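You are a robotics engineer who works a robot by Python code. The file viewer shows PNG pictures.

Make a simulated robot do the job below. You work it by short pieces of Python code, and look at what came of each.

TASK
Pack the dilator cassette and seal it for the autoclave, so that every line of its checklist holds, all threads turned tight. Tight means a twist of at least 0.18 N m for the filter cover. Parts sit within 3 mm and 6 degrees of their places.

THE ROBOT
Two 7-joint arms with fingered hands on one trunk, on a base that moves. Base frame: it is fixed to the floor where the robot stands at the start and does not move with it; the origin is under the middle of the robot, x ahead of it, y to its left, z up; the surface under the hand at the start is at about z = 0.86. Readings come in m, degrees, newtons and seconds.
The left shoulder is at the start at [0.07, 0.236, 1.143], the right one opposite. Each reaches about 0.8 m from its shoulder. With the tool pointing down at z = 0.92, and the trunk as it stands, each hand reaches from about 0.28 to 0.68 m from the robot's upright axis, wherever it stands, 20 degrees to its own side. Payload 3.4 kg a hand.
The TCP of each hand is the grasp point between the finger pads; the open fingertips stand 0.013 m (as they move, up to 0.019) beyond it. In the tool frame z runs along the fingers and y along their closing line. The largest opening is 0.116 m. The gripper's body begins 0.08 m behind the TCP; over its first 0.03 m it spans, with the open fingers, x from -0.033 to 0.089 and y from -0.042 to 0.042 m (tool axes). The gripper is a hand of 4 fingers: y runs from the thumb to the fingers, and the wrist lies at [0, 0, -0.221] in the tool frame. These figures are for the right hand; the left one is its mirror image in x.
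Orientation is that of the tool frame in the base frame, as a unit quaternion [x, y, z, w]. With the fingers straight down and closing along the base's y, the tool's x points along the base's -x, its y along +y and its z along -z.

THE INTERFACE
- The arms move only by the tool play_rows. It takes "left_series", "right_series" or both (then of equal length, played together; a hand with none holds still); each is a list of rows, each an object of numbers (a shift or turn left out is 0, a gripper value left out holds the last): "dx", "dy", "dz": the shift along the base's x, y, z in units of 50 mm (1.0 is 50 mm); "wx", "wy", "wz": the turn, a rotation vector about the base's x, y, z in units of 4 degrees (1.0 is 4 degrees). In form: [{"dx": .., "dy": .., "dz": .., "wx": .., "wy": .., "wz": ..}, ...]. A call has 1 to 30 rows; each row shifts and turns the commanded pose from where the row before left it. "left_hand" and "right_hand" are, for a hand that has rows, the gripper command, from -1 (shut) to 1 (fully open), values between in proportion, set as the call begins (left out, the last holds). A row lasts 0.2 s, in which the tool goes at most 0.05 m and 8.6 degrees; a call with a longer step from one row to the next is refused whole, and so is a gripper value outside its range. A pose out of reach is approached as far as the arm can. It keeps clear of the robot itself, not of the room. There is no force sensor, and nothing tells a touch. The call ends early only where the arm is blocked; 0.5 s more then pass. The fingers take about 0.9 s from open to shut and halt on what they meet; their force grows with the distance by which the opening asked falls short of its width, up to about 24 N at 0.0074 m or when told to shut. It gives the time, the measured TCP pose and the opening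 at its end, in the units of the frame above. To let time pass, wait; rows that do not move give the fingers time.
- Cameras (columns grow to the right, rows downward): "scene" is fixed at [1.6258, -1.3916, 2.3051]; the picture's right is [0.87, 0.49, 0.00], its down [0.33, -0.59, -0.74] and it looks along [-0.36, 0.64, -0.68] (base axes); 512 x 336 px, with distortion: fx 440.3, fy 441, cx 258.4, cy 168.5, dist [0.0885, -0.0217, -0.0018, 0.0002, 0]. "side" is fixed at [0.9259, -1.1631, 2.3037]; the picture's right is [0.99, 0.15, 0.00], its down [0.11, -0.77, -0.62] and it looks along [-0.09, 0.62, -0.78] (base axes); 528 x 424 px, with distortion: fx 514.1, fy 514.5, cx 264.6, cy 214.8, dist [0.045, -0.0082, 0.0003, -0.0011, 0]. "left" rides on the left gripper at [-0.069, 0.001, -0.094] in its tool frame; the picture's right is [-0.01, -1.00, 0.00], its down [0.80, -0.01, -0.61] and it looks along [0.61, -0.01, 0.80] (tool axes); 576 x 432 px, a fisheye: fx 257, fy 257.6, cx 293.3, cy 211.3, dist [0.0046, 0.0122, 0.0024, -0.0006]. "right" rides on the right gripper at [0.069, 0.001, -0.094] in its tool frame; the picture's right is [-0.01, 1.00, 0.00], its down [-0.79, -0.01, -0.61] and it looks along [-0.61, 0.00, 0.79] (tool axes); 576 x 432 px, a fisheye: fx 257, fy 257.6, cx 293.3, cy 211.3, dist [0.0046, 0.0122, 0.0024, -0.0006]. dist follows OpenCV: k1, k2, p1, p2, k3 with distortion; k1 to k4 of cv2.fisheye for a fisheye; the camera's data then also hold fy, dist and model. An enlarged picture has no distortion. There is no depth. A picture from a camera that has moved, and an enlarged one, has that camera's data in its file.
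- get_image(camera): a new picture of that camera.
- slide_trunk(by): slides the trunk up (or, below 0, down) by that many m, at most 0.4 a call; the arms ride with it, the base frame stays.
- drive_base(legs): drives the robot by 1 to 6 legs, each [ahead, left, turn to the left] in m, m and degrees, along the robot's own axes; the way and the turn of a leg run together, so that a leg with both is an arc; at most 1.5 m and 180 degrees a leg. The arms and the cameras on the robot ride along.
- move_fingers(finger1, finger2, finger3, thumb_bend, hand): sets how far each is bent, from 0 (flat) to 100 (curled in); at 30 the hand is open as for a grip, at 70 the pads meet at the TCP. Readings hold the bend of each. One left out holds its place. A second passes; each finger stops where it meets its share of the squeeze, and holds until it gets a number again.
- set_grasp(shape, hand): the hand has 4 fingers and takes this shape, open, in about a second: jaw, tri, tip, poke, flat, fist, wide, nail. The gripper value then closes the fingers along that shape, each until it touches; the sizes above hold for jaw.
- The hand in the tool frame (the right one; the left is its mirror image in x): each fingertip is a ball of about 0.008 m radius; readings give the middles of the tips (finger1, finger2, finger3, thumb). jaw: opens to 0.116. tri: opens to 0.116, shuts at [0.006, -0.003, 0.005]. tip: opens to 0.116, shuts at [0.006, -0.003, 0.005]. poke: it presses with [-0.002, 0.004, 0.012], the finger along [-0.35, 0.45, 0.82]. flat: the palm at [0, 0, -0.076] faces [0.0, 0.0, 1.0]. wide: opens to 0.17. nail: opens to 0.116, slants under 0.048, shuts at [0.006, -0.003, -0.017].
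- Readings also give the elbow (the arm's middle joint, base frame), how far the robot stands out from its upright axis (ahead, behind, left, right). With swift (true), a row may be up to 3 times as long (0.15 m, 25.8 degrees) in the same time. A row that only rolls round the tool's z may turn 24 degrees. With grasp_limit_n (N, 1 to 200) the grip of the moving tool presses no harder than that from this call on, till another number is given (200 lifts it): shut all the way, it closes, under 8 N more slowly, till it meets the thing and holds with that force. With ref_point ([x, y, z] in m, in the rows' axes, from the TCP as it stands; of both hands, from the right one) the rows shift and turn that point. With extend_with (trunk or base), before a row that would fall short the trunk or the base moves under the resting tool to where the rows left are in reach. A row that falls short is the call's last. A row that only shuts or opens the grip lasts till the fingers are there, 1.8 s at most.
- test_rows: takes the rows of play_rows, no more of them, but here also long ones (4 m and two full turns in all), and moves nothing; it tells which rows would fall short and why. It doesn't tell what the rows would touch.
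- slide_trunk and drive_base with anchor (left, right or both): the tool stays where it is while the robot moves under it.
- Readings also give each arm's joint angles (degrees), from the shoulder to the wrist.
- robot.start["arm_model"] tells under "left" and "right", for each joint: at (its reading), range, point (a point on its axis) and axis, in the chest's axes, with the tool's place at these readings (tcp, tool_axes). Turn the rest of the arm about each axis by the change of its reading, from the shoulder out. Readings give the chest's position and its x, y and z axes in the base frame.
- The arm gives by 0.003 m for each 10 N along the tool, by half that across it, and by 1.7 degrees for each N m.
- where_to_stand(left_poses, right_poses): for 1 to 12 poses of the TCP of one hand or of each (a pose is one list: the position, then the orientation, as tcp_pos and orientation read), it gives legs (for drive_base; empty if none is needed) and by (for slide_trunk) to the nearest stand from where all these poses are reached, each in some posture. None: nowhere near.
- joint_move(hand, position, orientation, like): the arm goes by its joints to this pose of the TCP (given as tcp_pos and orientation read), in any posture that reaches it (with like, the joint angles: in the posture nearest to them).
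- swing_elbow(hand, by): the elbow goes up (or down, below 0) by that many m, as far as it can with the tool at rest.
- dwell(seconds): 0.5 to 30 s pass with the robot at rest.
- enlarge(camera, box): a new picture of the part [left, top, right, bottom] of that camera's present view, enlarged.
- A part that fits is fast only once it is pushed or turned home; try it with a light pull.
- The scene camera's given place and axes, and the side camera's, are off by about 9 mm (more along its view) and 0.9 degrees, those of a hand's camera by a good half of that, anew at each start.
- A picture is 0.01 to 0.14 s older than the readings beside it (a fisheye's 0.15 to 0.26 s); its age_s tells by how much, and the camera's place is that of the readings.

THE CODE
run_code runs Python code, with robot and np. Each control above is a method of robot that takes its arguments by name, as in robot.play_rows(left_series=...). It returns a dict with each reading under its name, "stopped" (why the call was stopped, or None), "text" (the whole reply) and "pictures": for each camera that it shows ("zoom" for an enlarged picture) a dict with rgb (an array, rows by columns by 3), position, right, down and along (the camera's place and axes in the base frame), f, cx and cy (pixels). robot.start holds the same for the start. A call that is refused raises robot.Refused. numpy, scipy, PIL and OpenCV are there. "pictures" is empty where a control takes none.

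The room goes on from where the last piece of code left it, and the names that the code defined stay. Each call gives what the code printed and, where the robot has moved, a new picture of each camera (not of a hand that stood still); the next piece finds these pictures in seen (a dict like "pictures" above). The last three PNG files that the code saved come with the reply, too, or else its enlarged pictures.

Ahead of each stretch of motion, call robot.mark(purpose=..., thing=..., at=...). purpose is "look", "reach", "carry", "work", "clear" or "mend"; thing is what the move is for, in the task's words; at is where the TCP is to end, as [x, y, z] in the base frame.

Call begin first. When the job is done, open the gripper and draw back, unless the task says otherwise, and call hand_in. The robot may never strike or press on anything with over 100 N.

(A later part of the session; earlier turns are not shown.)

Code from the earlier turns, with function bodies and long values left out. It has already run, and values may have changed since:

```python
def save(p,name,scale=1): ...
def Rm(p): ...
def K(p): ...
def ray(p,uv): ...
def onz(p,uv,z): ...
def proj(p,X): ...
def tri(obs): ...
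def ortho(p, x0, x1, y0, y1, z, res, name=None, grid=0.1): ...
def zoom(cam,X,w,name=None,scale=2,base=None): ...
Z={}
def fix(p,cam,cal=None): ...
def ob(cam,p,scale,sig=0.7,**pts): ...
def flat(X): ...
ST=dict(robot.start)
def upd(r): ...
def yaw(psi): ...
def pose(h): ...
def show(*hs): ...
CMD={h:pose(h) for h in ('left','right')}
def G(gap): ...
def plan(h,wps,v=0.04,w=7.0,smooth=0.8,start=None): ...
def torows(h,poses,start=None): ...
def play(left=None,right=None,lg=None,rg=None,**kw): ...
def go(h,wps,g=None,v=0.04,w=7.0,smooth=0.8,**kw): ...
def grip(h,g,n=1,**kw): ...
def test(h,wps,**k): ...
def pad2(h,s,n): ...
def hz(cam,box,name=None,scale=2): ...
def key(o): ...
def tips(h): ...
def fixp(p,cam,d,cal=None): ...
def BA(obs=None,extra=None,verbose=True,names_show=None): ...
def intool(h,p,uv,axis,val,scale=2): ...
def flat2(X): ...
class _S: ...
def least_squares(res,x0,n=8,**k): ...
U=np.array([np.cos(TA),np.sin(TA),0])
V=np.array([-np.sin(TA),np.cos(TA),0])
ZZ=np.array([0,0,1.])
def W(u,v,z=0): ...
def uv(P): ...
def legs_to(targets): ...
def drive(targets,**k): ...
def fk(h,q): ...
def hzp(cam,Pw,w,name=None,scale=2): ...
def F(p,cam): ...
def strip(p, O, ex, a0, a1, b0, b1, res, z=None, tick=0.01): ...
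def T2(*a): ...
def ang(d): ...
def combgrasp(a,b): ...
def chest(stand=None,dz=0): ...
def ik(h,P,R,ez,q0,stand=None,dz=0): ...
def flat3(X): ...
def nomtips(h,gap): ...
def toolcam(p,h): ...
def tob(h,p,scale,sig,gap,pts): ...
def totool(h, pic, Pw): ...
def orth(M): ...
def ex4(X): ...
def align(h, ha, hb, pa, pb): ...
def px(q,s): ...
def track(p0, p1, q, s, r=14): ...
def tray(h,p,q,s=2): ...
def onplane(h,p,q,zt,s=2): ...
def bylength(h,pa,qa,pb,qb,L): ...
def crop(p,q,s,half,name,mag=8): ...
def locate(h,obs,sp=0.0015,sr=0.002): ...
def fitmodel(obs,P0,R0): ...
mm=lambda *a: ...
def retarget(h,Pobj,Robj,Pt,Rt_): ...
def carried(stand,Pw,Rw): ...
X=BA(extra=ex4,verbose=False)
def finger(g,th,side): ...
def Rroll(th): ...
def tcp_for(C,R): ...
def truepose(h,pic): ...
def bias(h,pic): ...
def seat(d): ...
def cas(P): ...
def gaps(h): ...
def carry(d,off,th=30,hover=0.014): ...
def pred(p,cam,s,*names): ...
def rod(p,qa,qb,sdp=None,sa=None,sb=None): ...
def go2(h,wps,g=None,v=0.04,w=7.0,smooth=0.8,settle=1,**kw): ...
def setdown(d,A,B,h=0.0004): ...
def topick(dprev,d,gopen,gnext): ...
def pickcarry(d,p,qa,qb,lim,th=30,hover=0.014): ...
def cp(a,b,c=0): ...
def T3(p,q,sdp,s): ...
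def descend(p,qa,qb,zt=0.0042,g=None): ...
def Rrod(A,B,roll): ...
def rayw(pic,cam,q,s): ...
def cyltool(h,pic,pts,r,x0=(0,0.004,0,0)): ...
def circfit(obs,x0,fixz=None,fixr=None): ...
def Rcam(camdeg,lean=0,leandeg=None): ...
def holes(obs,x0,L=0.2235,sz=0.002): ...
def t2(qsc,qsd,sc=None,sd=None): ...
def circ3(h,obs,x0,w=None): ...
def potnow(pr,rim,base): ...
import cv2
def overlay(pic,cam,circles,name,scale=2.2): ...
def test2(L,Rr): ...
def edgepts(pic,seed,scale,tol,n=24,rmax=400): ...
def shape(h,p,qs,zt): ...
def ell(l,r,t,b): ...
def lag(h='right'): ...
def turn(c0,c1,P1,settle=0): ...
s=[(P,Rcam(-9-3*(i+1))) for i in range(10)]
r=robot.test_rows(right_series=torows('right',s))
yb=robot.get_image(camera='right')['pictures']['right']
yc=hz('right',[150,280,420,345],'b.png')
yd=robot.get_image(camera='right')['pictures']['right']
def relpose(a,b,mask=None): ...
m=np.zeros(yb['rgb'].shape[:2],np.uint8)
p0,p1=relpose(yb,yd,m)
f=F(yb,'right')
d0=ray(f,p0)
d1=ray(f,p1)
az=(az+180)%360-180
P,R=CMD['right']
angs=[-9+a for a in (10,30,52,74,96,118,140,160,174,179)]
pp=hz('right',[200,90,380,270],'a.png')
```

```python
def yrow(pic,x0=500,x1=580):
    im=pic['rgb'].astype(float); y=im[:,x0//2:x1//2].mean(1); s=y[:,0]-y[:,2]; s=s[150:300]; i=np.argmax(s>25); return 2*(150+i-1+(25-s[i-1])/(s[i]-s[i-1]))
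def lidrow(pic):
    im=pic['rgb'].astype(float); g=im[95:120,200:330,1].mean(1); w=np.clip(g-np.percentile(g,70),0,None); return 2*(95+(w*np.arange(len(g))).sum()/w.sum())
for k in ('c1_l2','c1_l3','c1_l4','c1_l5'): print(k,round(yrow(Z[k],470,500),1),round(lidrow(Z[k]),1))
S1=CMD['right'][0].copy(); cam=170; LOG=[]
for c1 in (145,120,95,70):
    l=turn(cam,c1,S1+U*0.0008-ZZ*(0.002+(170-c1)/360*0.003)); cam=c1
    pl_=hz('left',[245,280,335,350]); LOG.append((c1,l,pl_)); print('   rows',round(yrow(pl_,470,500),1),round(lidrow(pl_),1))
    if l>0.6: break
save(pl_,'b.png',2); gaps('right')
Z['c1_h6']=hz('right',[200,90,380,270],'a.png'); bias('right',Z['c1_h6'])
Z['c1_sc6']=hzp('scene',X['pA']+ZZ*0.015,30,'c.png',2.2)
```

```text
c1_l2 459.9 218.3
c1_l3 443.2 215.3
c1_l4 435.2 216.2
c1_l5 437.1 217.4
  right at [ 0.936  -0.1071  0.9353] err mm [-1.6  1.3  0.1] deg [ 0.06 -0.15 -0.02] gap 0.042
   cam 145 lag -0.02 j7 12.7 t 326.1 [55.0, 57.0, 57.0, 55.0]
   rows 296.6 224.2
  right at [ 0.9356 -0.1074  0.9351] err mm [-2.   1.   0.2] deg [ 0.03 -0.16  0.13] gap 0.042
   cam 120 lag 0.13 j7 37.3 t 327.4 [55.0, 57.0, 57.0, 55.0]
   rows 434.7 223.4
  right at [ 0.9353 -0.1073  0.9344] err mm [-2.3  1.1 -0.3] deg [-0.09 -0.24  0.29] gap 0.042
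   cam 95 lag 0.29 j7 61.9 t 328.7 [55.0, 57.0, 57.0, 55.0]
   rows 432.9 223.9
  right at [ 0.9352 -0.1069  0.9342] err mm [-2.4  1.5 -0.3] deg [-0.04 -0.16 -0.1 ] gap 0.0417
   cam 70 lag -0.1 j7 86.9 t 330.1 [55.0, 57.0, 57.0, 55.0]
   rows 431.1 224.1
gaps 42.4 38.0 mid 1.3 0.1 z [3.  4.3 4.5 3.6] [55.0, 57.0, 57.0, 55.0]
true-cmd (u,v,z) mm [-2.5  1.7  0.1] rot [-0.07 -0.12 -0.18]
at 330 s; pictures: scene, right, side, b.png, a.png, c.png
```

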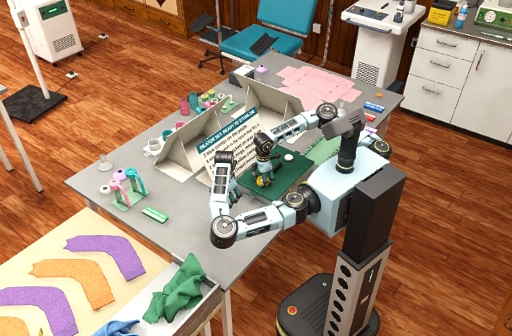

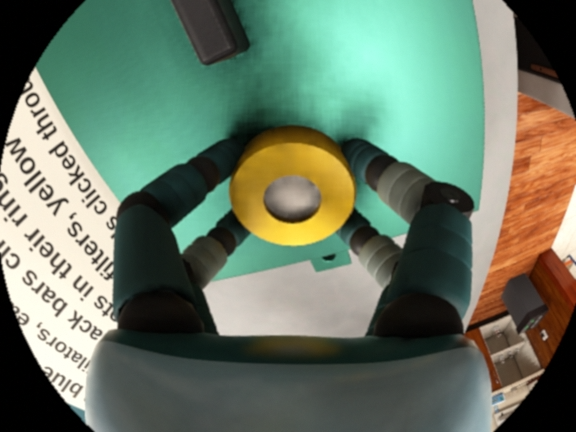

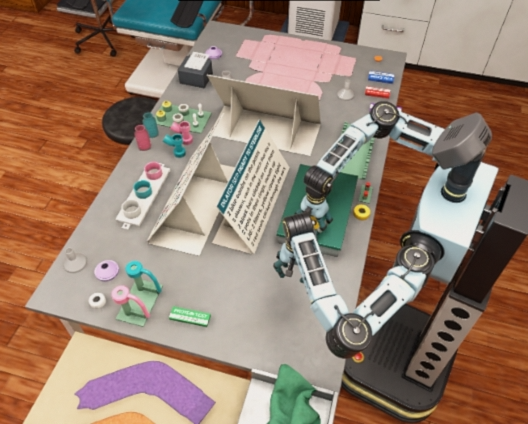

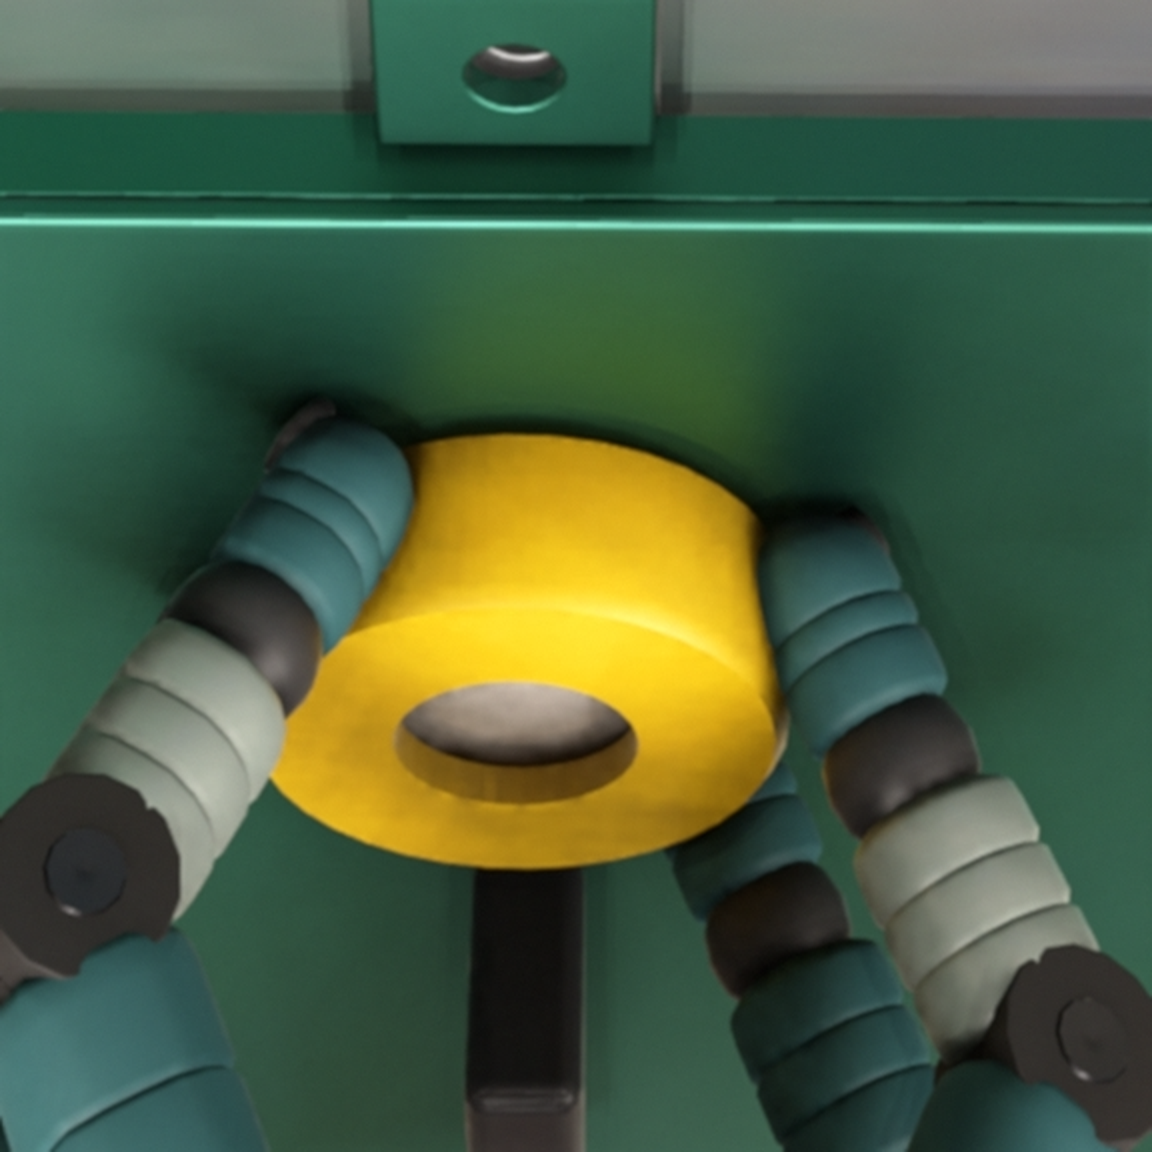

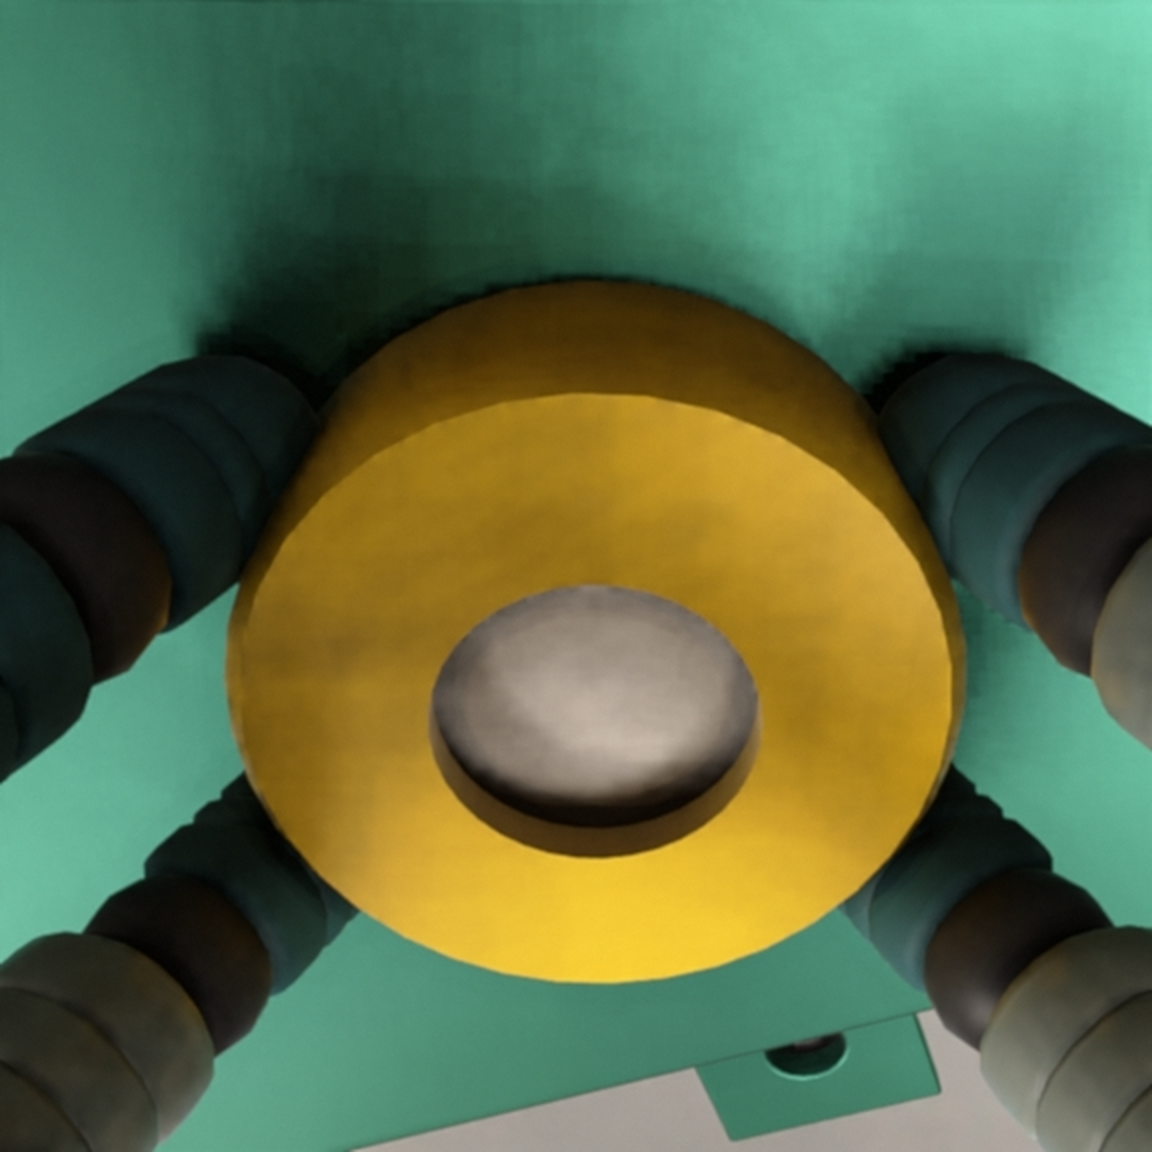

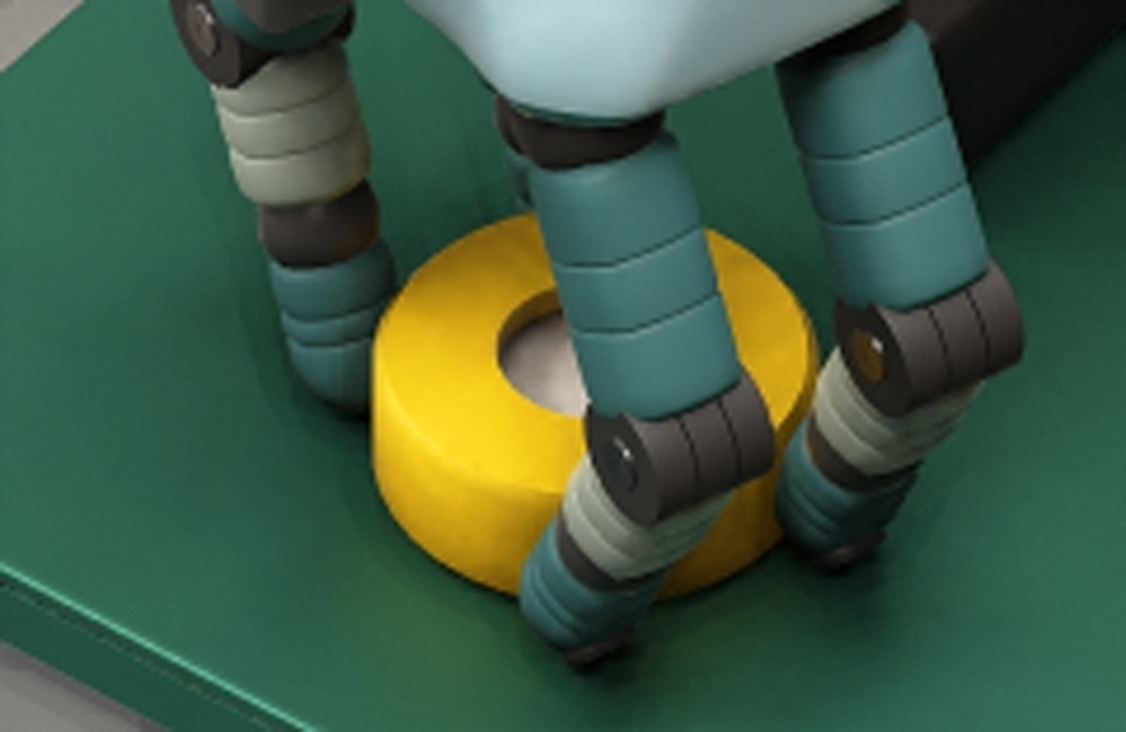

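```python
S2=CMD['right'][0].copy()
for c1 in (50,30,10,-10):
    l=turn(cam,c1,S2-U*0.0003*(70-c1)/80-ZZ*((70-c1)/360*0.002)); cam=c1
    pl_=hz('left',[245,280,335,350]); LOG.append((c1,l,pl_)); print('   rows',round(yrow(pl_,470,500),1),round(yrow(pl_,520,550),1),round(lidrow(pl_),1))
    if l>0.65: break
save(pl_,'b.png',2); gaps('right')
Z['c1_h7']=hz('right',[200,90,380,270],'a.png'); bias('right',Z['c1_h7'])
Z['c1_sc7']=hzp('scene',X['pA']+ZZ*0.015,30,'c.png',2.2)
```

```text
right at [ 0.9347 -0.1065  0.9342] err mm [-2.8  1.9 -0.2] deg [-0.21 -0.08 -0.  ] gap 0.0417
   cam 50 lag -0.0 j7 106.5 t 331.2 [55.0, 57.0, 57.0, 55.0]
   rows 537.6 430.7 225.3
  right at [ 0.9346 -0.1063  0.9341] err mm [-2.8  2.1 -0.2] deg [-0.13  0.09  0.17] gap 0.0418
   cam 30 lag 0.17 j7 126.1 t 332.4 [56.0, 57.0, 57.0, 55.0]
   rows 294.2 296.2 223.5
  right at [ 0.935  -0.1061  0.9341] err mm [-2.3  2.3 -0.1] deg [-0.   -0.    0.09] gap 0.0418
   cam 10 lag 0.09 j7 146.0 t 333.7 [56.0, 57.0, 57.0, 55.0]
   rows 428.3 429.2 225.0
  right at [ 0.9355 -0.1053  0.9344] err mm [-1.8  3.1  0.3] deg [-0.   -0.    0.19] gap 0.0418
   cam -10 lag 0.19 j7 165.4 t 334.9 [56.0, 57.0, 57.0, 55.0]
   rows 425.6 424.8 221.8
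gaps 43.5 36.6 mid 0.8 -0.6 z [3.  4.1 4.5 3.4] [56.0, 57.0, 57.0, 55.0]
true-cmd (u,v,z) mm [-1.7  3.4  1.3] rot [-0.05  0.03  0.19]
at 335 s; pictures: scene, right, side, b.png, a.png, c.png
```

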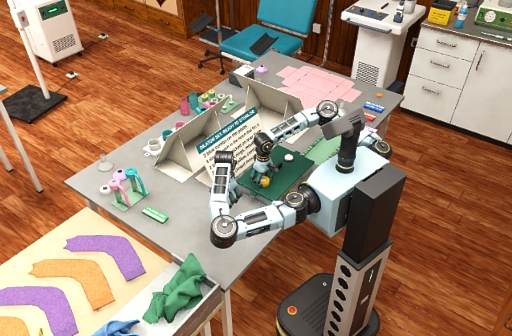

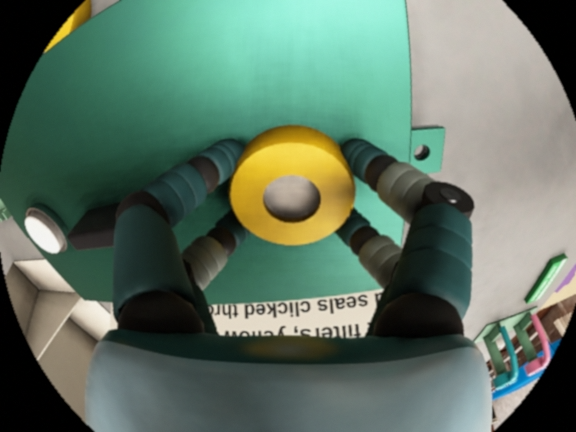

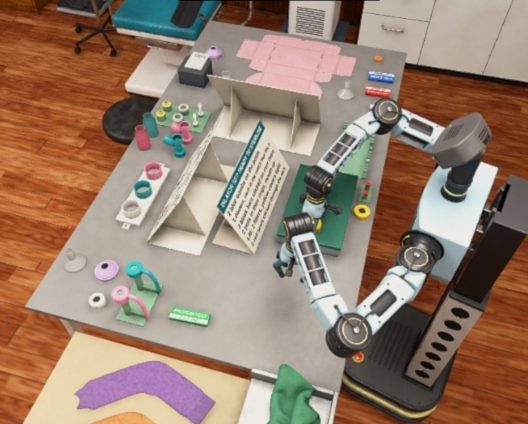

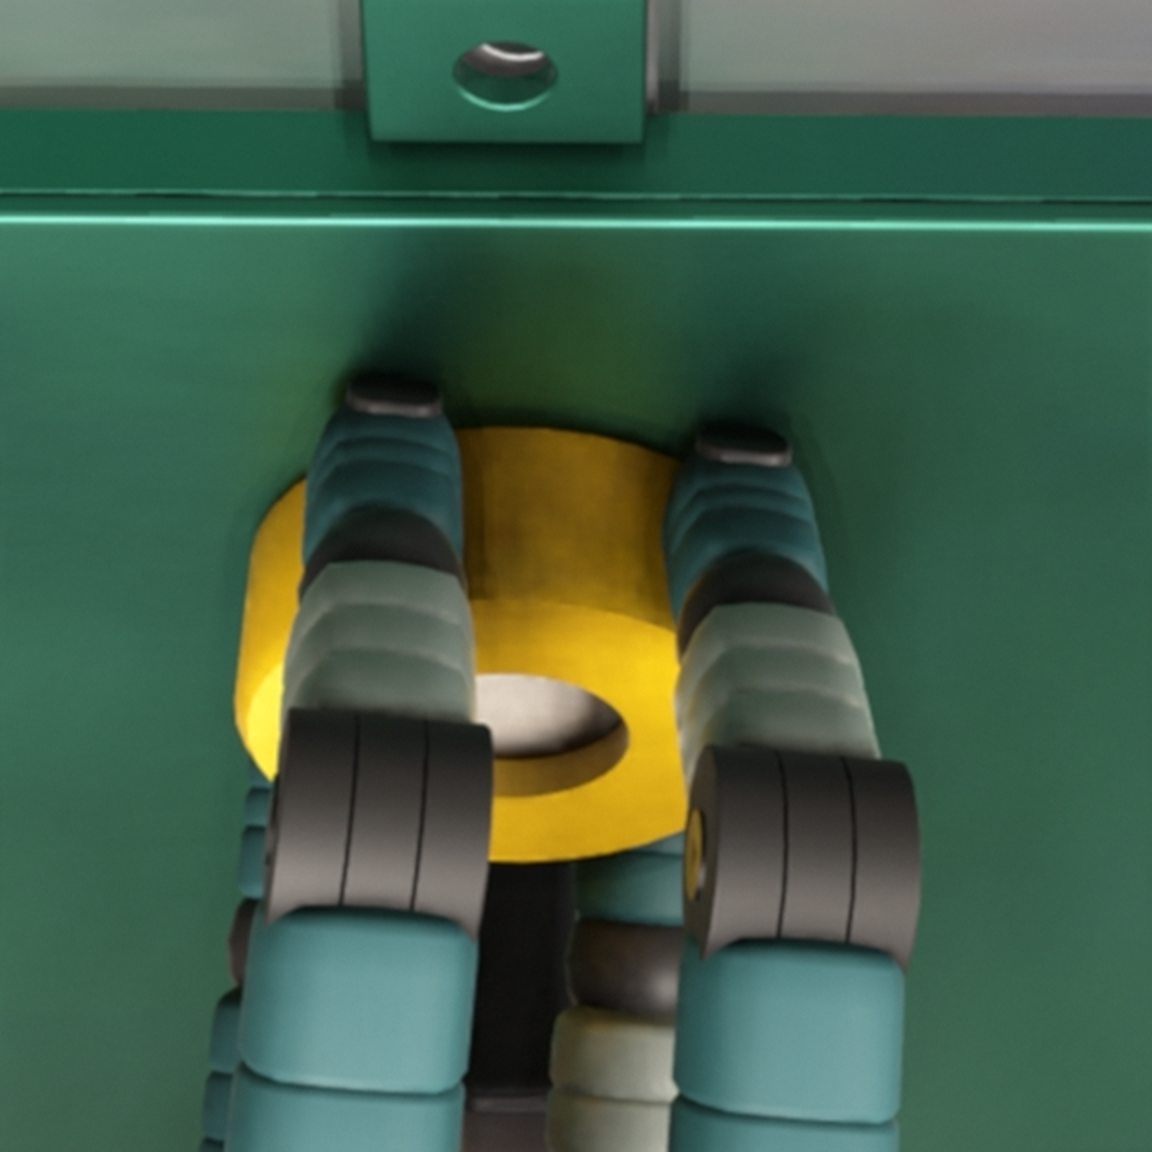

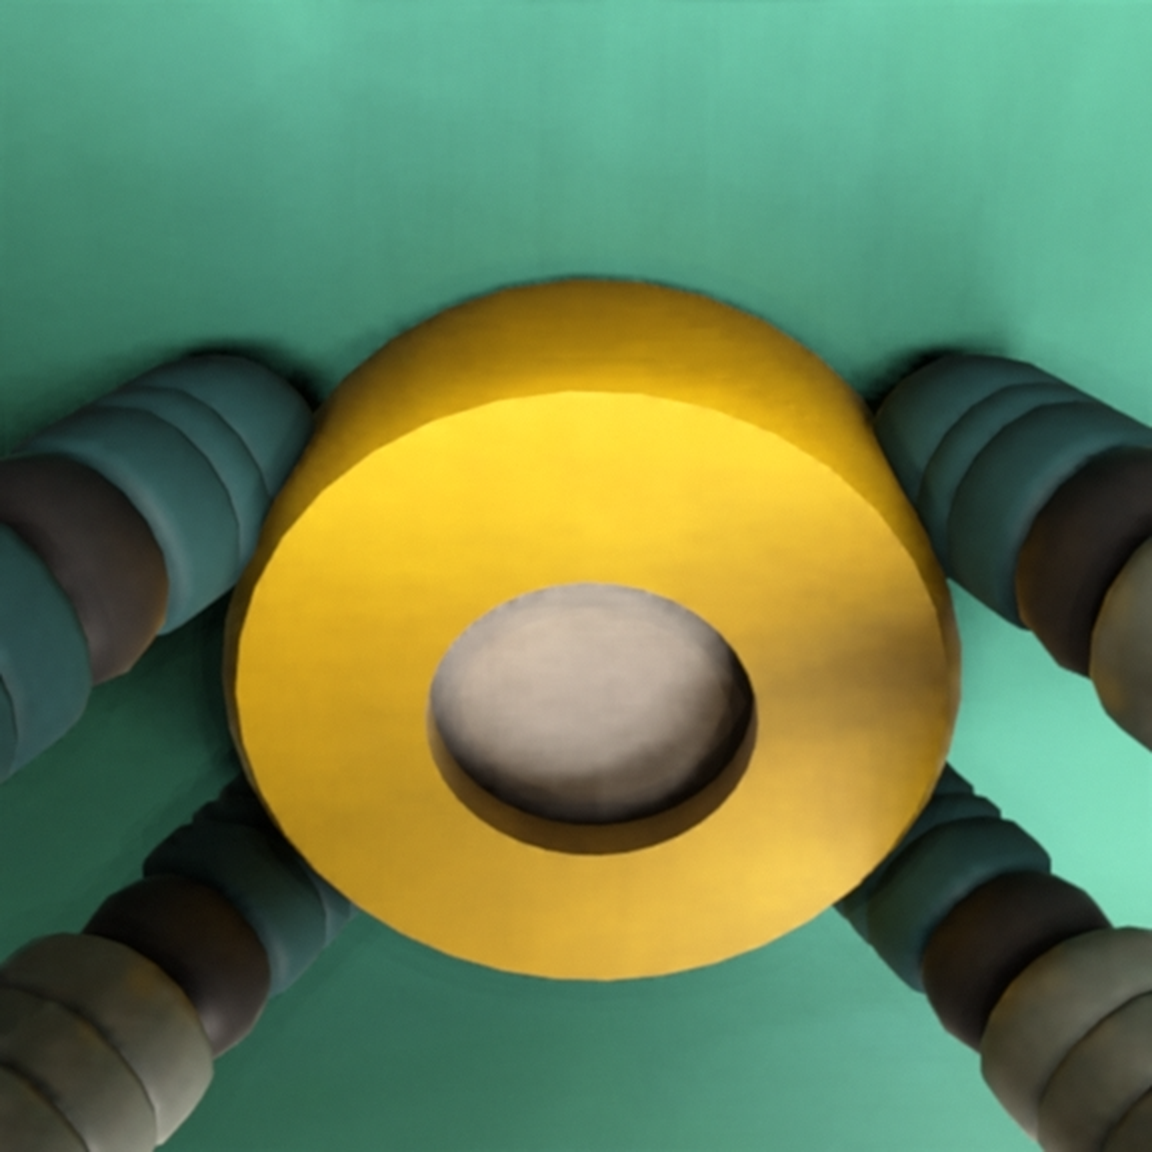

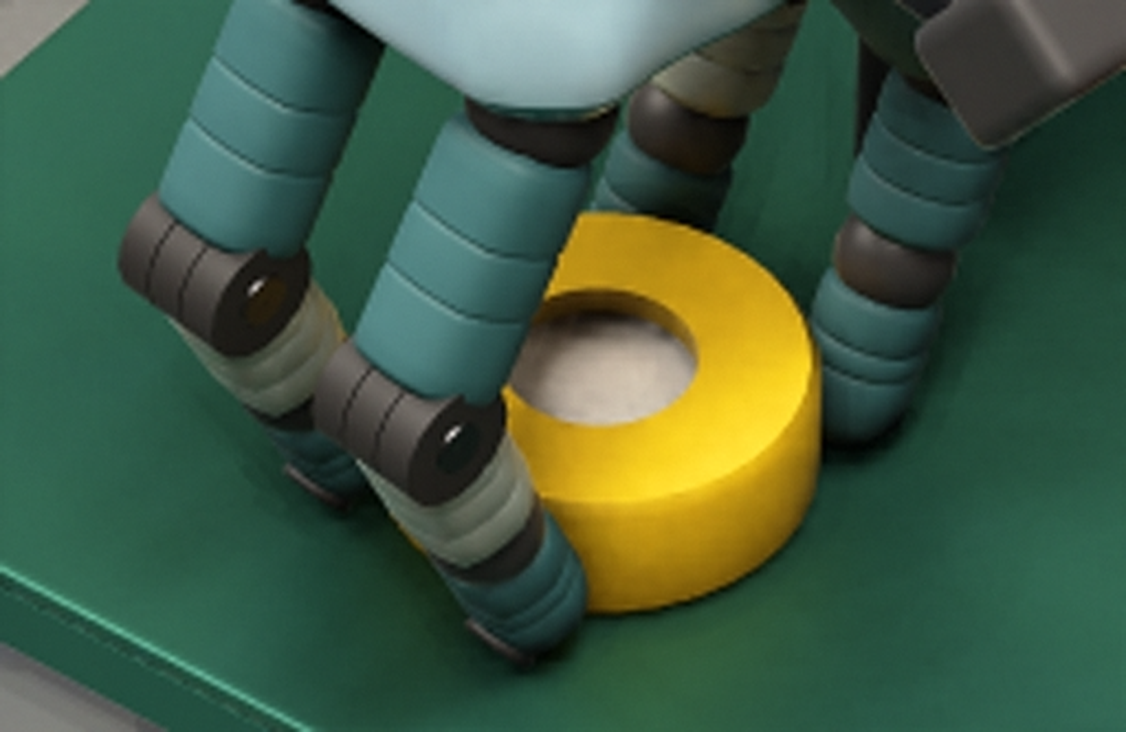

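```python
from scipy.ndimage import map_coordinates as mc
def outline(p,zt,a0=128,a1=232,rr=(0.022,0.033)):
    b=fix(toolcam(p,'right'),'right'); im=p['rgb'].astype(float); s=(im[:,:,0]-im[:,:,2])/(im.sum(2)+30)
    A=np.radians(np.arange(a0,a1,0.25)); r=np.arange(rr[0],rr[1],0.00002); out=[]
    for a in A:
        q=proj(b,np.c_[r*np.cos(a),r*np.sin(a),np.full(len(r),zt)]); v=mc(im[:,:,0],[q[:,1],q[:,0]],order=1); w=mc(s,[q[:,1],q[:,0]],order=1)
        i=np.argmax(w<0.12); j0,j1=max(i-45,0),min(i+45,len(r)-1); th=(v[j0]+v[j1])/2; k=j0+np.argmax(v[j0:j1]<th); out.append(r[k])
    out=np.array(out); M=np.c_[np.ones(len(A)),np.cos(A),np.sin(A),np.cos(2*A),np.sin(2*A)]; res=out-M@np.linalg.lstsq(M,out,rcond=None)[0]
    return A,res
for k,zt in (('c1_h',-0.003),('c1_h2',-0.003),('c1_h3',-0.003),('c1_h4',-0.003),('c1_h5',-0.005),('c1_h6',-0.005),('c1_h7',-0.005)):
    A,res=outline(Z[k],zt,135,225); Ns=np.arange(20,70); amp=[abs((res*np.exp(-1j*N*(A-np.pi))).mean())*2000 for N in Ns]; N=Ns[np.argmax(amp)]
    print(k,'N',N,'amp mm',round(max(amp),3),[ (n,round(float(np.degrees(-np.angle((res*np.exp(-1j*n*(A-np.pi))).mean()))/n),2)) for n in (32,40,48)])
```

```text
c1_h N 35 amp mm 0.038 [(32, 0.1), (40, 3.69), (48, -2.54)]
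c1_h2 N 36 amp mm 0.042 [(32, 0.25), (40, -1.42), (48, 0.53)]
c1_h3 N 36 amp mm 0.042 [(32, -3.67), (40, 2.04), (48, 1.31)]
c1_h4 N 37 amp mm 0.041 [(32, 5.38), (40, -0.05), (48, 0.39)]
c1_h5 N 35 amp mm 0.039 [(32, -1.65), (40, 3.21), (48, -3.51)]
c1_h6 N 36 amp mm 0.04 [(32, 4.46), (40, 0.26), (48, -0.4)]
c1_h7 N 36 amp mm 0.044 [(32, -2.37), (40, -0.33), (48, -0.07)]
at 335 s; pictures: none, as the robot has not moved
```

```python
def phase(p,zt):
    A,res=outline(p,zt,135,225); c=(res*np.hanning(len(A))*np.exp(-1j*36*(A-np.pi))).mean(); return round(float(np.degrees(-np.angle(c))/36),2),round(abs(c)*4000,3)
for k,zt in (('c1_h',-0.003),('c1_h2',-0.003),('c1_h3',-0.003),('c1_h4',-0.003),('c1_h5',-0.005),('c1_h6',-0.005),('c1_h7',-0.005)): print(k,phase(Z[k],zt))
print('open after unwind',phase(pp,-0.005))
Z['c1_l7']=hz('left',[265,300,315,340],'a.png')
```

```text
c1_h (0.14, np.float64(0.043))
c1_h2 (0.28, np.float64(0.044))
c1_h3 (0.65, np.float64(0.042))
c1_h4 (-0.12, np.float64(0.04))
c1_h5 (-1.32, np.float64(0.039))
c1_h6 (-1.83, np.float64(0.039))
c1_h7 (-1.63, np.float64(0.046))
open after unwind (-1.96, np.float64(0.039))
at 335 s; pictures: a.png
```

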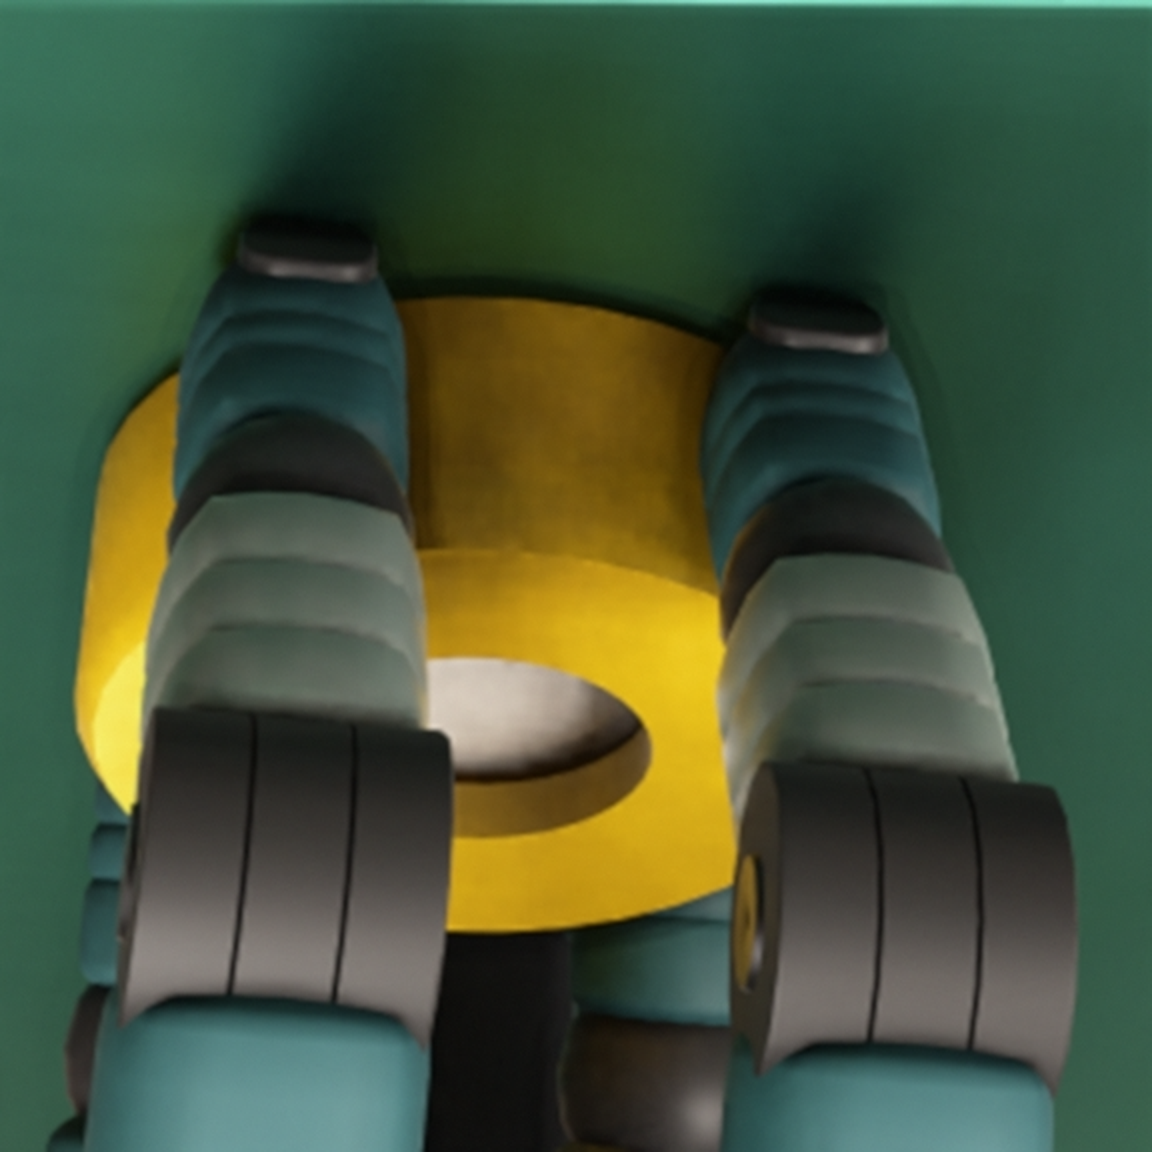

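```python
P,R=CMD['right']; S3=P+ZZ*0.0035-U*0.0008
play(right=[(P+ZZ*0.002,R),(S3,R)],rg=G(0.054))
angs=[-10+a for a in (10,30,52,74,96,118,140,160,175,180)]
play(right=[(S3,Rcam(a)) for a in angs]); print('lag',lag())
grip('right',-1,n=1,grasp_limit_n=16); gaps('right'); cam=170
for c1 in (150,130,110,90,70):
    l=turn(cam,c1,S3-U*0.0005-ZZ*(0.002+(170-c1)/360*0.003),settle=0); cam=c1
    pl_=hz('left',[245,280,335,350]); pr_=hz('right',[200,90,380,270]); LOG.append((c1,l,pl_,pr_)); print('   rows',round(yrow(pl_,470,500),1),round(yrow(pl_,520,550),1),round(lidrow(pl_),1),'phase',phase(pr_,-0.003))
    if l>0.6: break
save(pl_,'b.png',2); save(pr_,'a.png',2); gaps('right'); bias('right',pr_)
Z['c1_sc8']=hzp('scene',X['pA']+ZZ*0.015,30,'c.png',2.2)
```

```text
right at [ 0.9359 -0.107   0.9369] err mm [-0.6  1.3 -0.7] deg [-0.02 -0.11  0.08] gap 0.0547
  right at [ 0.9355 -0.1068  0.9359] err mm [-1.   1.5 -1.7] deg [-0.1   0.13  0.19] gap 0.0543
lag 0.1943909511661315
  right at [ 0.9351 -0.1069  0.9355] err mm [-1.4  1.4 -2.1] deg [-0.11  0.02 -0.03] gap 0.0408
gaps 39.3 42.0 mid 1.7 1.1 z [3.6 3.5 3.3 4.3] [56.0, 55.0, 56.0, 57.0]
  right at [ 0.9348 -0.1065  0.9352] err mm [-1.2  1.7 -0.2] deg [-0.18 -0.18  0.1 ] gap 0.0408
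   cam 150 lag 0.1 j7 7.4 t 340.9 [56.0, 55.0, 56.0, 57.0]
   rows 296.6 296.0 217.5 phase (-4.14, np.float64(0.022))
  right at [ 0.9357 -0.1068  0.9349] err mm [-0.3  1.4 -0.3] deg [-0.  -0.  -0.1] gap 0.0408
   cam 130 lag -0.1 j7 27.4 t 342.0 [56.0, 55.0, 56.0, 57.0]
   rows 416.6 418.4 217.3 phase (-3.94, np.float64(0.026))
  right at [ 0.9358 -0.1063  0.9348] err mm [-0.2  1.9 -0.3] deg [-0.05 -0.25  0.14] gap 0.0408
   cam 110 lag 0.14 j7 47.1 t 343.1 [56.0, 55.0, 56.0, 57.0]
   rows 414.3 414.2 217.0 phase (-4.32, np.float64(0.029))
  right at [ 0.936  -0.1066  0.9346] err mm [ 0.   1.6 -0.3] deg [ 0.16 -0.01  0.01] gap 0.041
   cam 90 lag 0.01 j7 67.4 t 344.3 [56.0, 55.0, 56.0, 56.0]
   rows 410.1 409.6 213.4 phase (-3.78, np.float64(0.026))
  right at [ 0.9362 -0.1062  0.9343] err mm [ 0.2  2.  -0.4] deg [ 0.16 -0.04 -0.1 ] gap 0.041
   cam 70 lag -0.1 j7 87.2 t 345.4 [56.0, 55.0, 56.0, 56.0]
   rows 408.9 408.3 213.4 phase (-3.55, np.float64(0.022))
gaps 37.5 41.2 mid 0.8 0.7 z [4.2 4.3 3.3 4.3] [56.0, 55.0, 56.0, 56.0]
true-cmd (u,v,z) mm [-0.3  2.5  0.3] rot [ 0.05 -0.   -0.15]
at 345 s; pictures: scene, right, side, b.png, a.png, c.png
```

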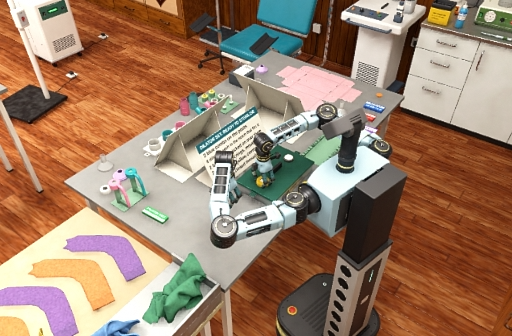

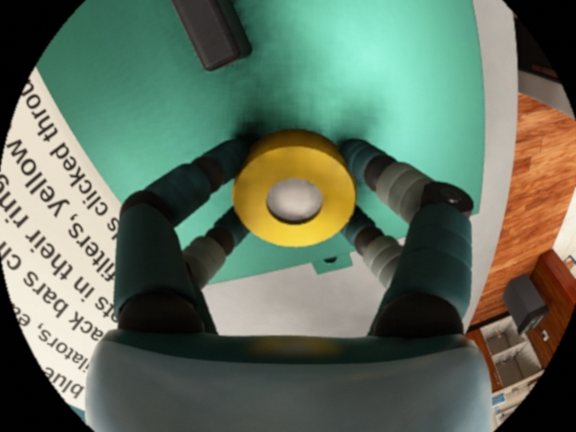

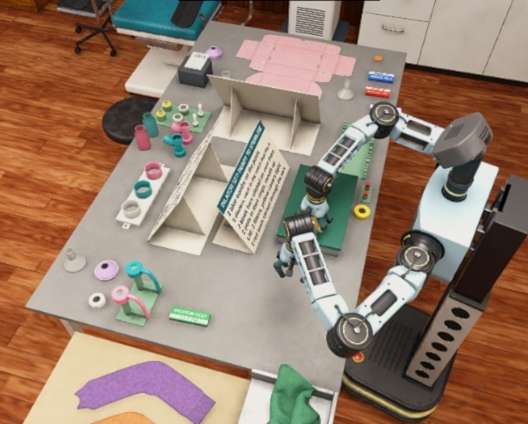

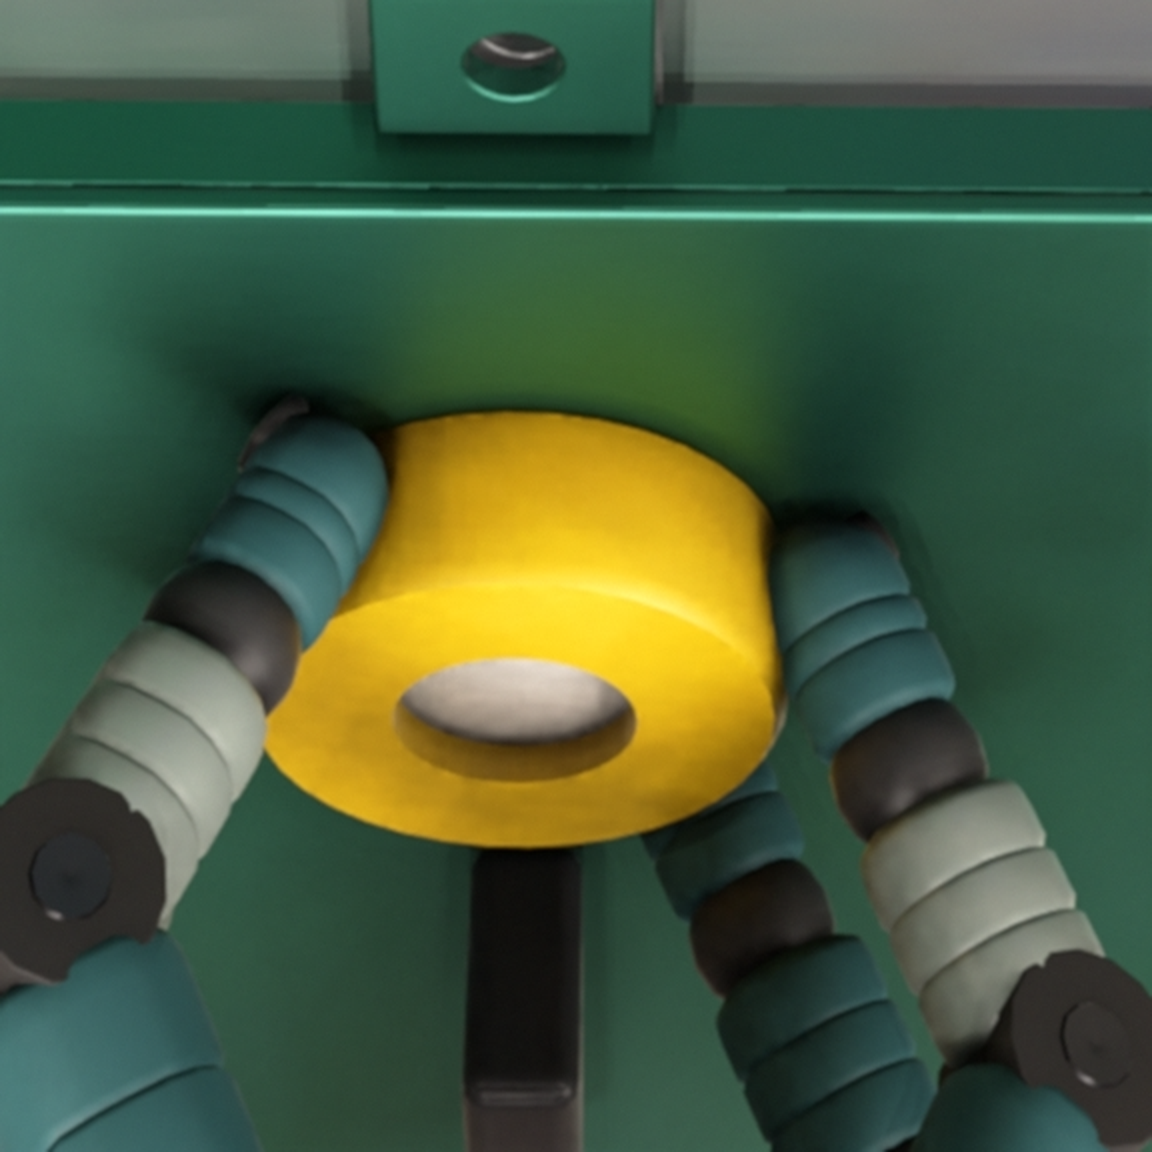

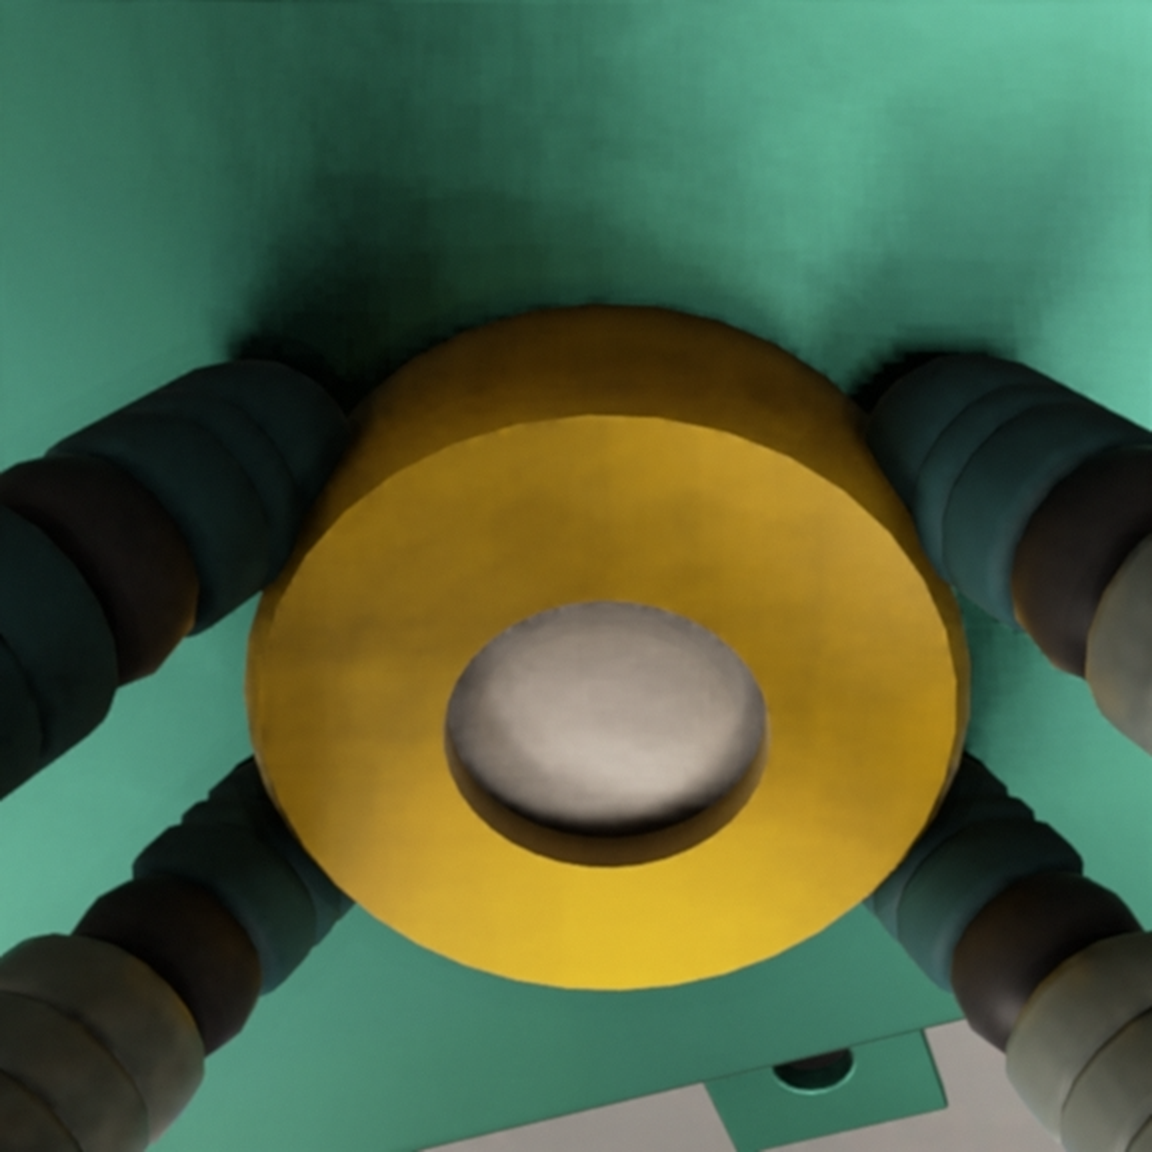

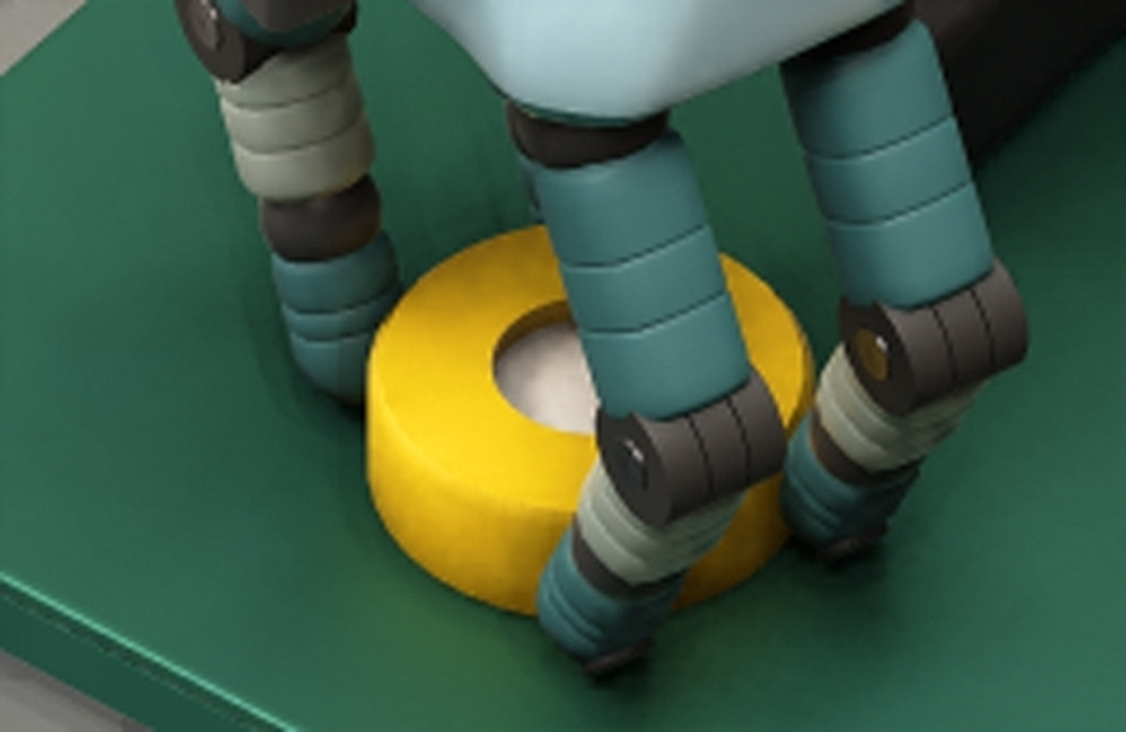

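```python
top=[(260,690),(285,590),(350,500),(470,432),(610,415),(740,437),(850,500),(925,590),(955,690),(938,800),(870,895),(750,965),(612,990),(470,965),(350,895),(282,800)]
hole=[(444,733),(465,672),(525,619),(607,600),(690,619),(750,672),(770,733),(750,797),(690,849),(608,867),(527,849),(465,797)]
cc,nn=circ3('right',[(pr_,top,0.0275,0,1),(pr_,hole,0.0129,0,1)],[0,0,0,0,0],w=300)
def turn2(c0,c1,C1,off,settle=0):
    """turn about the cover's centre (off, in the tool frame); C1: where that centre is to end"""
    P0,R0=CMD['right']; C0=P0+R0.apply(off); n=int(np.ceil(abs(c1-c0)/8.3)); s=[]
    for i in range(n):
        R=Rcam(c0+(c1-c0)*(i+1)/n); s.append((C0+(C1-C0)*(i+1)/n-R.apply(off),R))
    play(right=s+[s[-1]]*settle); print('   cam',c1,'lag',round(lag(),2),'j7',ST['right_joint angles'][6],'t',ST['time_s'],ST['right_bend']); return lag()
off=np.r_[cc[:2],0]; C=CMD['right'][0]+CMD['right'][1].apply(off)-U*0.0006+V*0.0007
for c1 in (50,30,10,-12):
    l=turn2(cam,c1,C-ZZ*((70-c1)/360*0.002),off); cam=c1
    pl_=hz('left',[245,280,335,350]); pr_=hz('right',[200,90,380,270]); LOG.append((c1,l,pl_,pr_)); print('   rows',round(yrow(pl_,470,500),1),round(yrow(pl_,520,550),1),round(lidrow(pl_),1),'phase',phase(pr_,-0.004))
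    if l>0.7: break
save(pl_,'b.png',2); save(pr_,'a.png',2); gaps('right'); bias('right',pr_)
Z['c1_sc9']=hzp('scene',X['pA']+ZZ*0.015,30,'c.png',2.2)
```

```text
centre in tool [-1.   0.9 -5.5] tilt [-0.  0.] rms 0.16
  right at [ 0.9361 -0.1058  0.9342] err mm [ 0.2  1.6 -0.4] deg [-0. -0. -0.] gap 0.0409
   cam 50 lag -0.0 j7 107.0 t 346.7 [56.0, 55.0, 56.0, 56.0]
   rows 413.7 409.5 216.2 phase (-3.77, np.float64(0.032))
  right at [ 0.9364 -0.1059  0.9341] err mm [ 0.   1.6 -0.4] deg [-0.11 -0.02  0.06] gap 0.0409
   cam 30 lag 0.06 j7 126.2 t 347.9 [56.0, 55.0, 56.0, 56.0]
   rows 295.5 296.3 214.1 phase (-3.46, np.float64(0.034))
  right at [ 0.9367 -0.1062  0.9341] err mm [-0.   1.6 -0.3] deg [-0.12  0.11  0.21] gap 0.0409
   cam 10 lag 0.21 j7 145.8 t 349.2 [56.0, 55.0, 56.0, 56.0]
   rows 408.1 407.4 214.8 phase (-3.07, np.float64(0.03))
  right at [ 0.9372 -0.1064  0.9332] err mm [ 0.2  1.8 -1.1] deg [-0.02 -0.11  0.22] gap 0.0411
   cam -12 lag 0.22 j7 167.4 t 350.4 [56.0, 55.0, 56.0, 56.0]
   rows 409.0 406.5 215.8 phase (-3.27, np.float64(0.032))
gaps 39.1 40.7 mid -0.0 0.4 z [4.2 3.9 3.3 4. ] [56.0, 55.0, 56.0, 56.0]
true-cmd (u,v,z) mm [-0.   3.   1.4] rot [ 0.03 -0.11  0.08]
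at 350 s; pictures: scene, right, side, b.png, a.png, c.png
```

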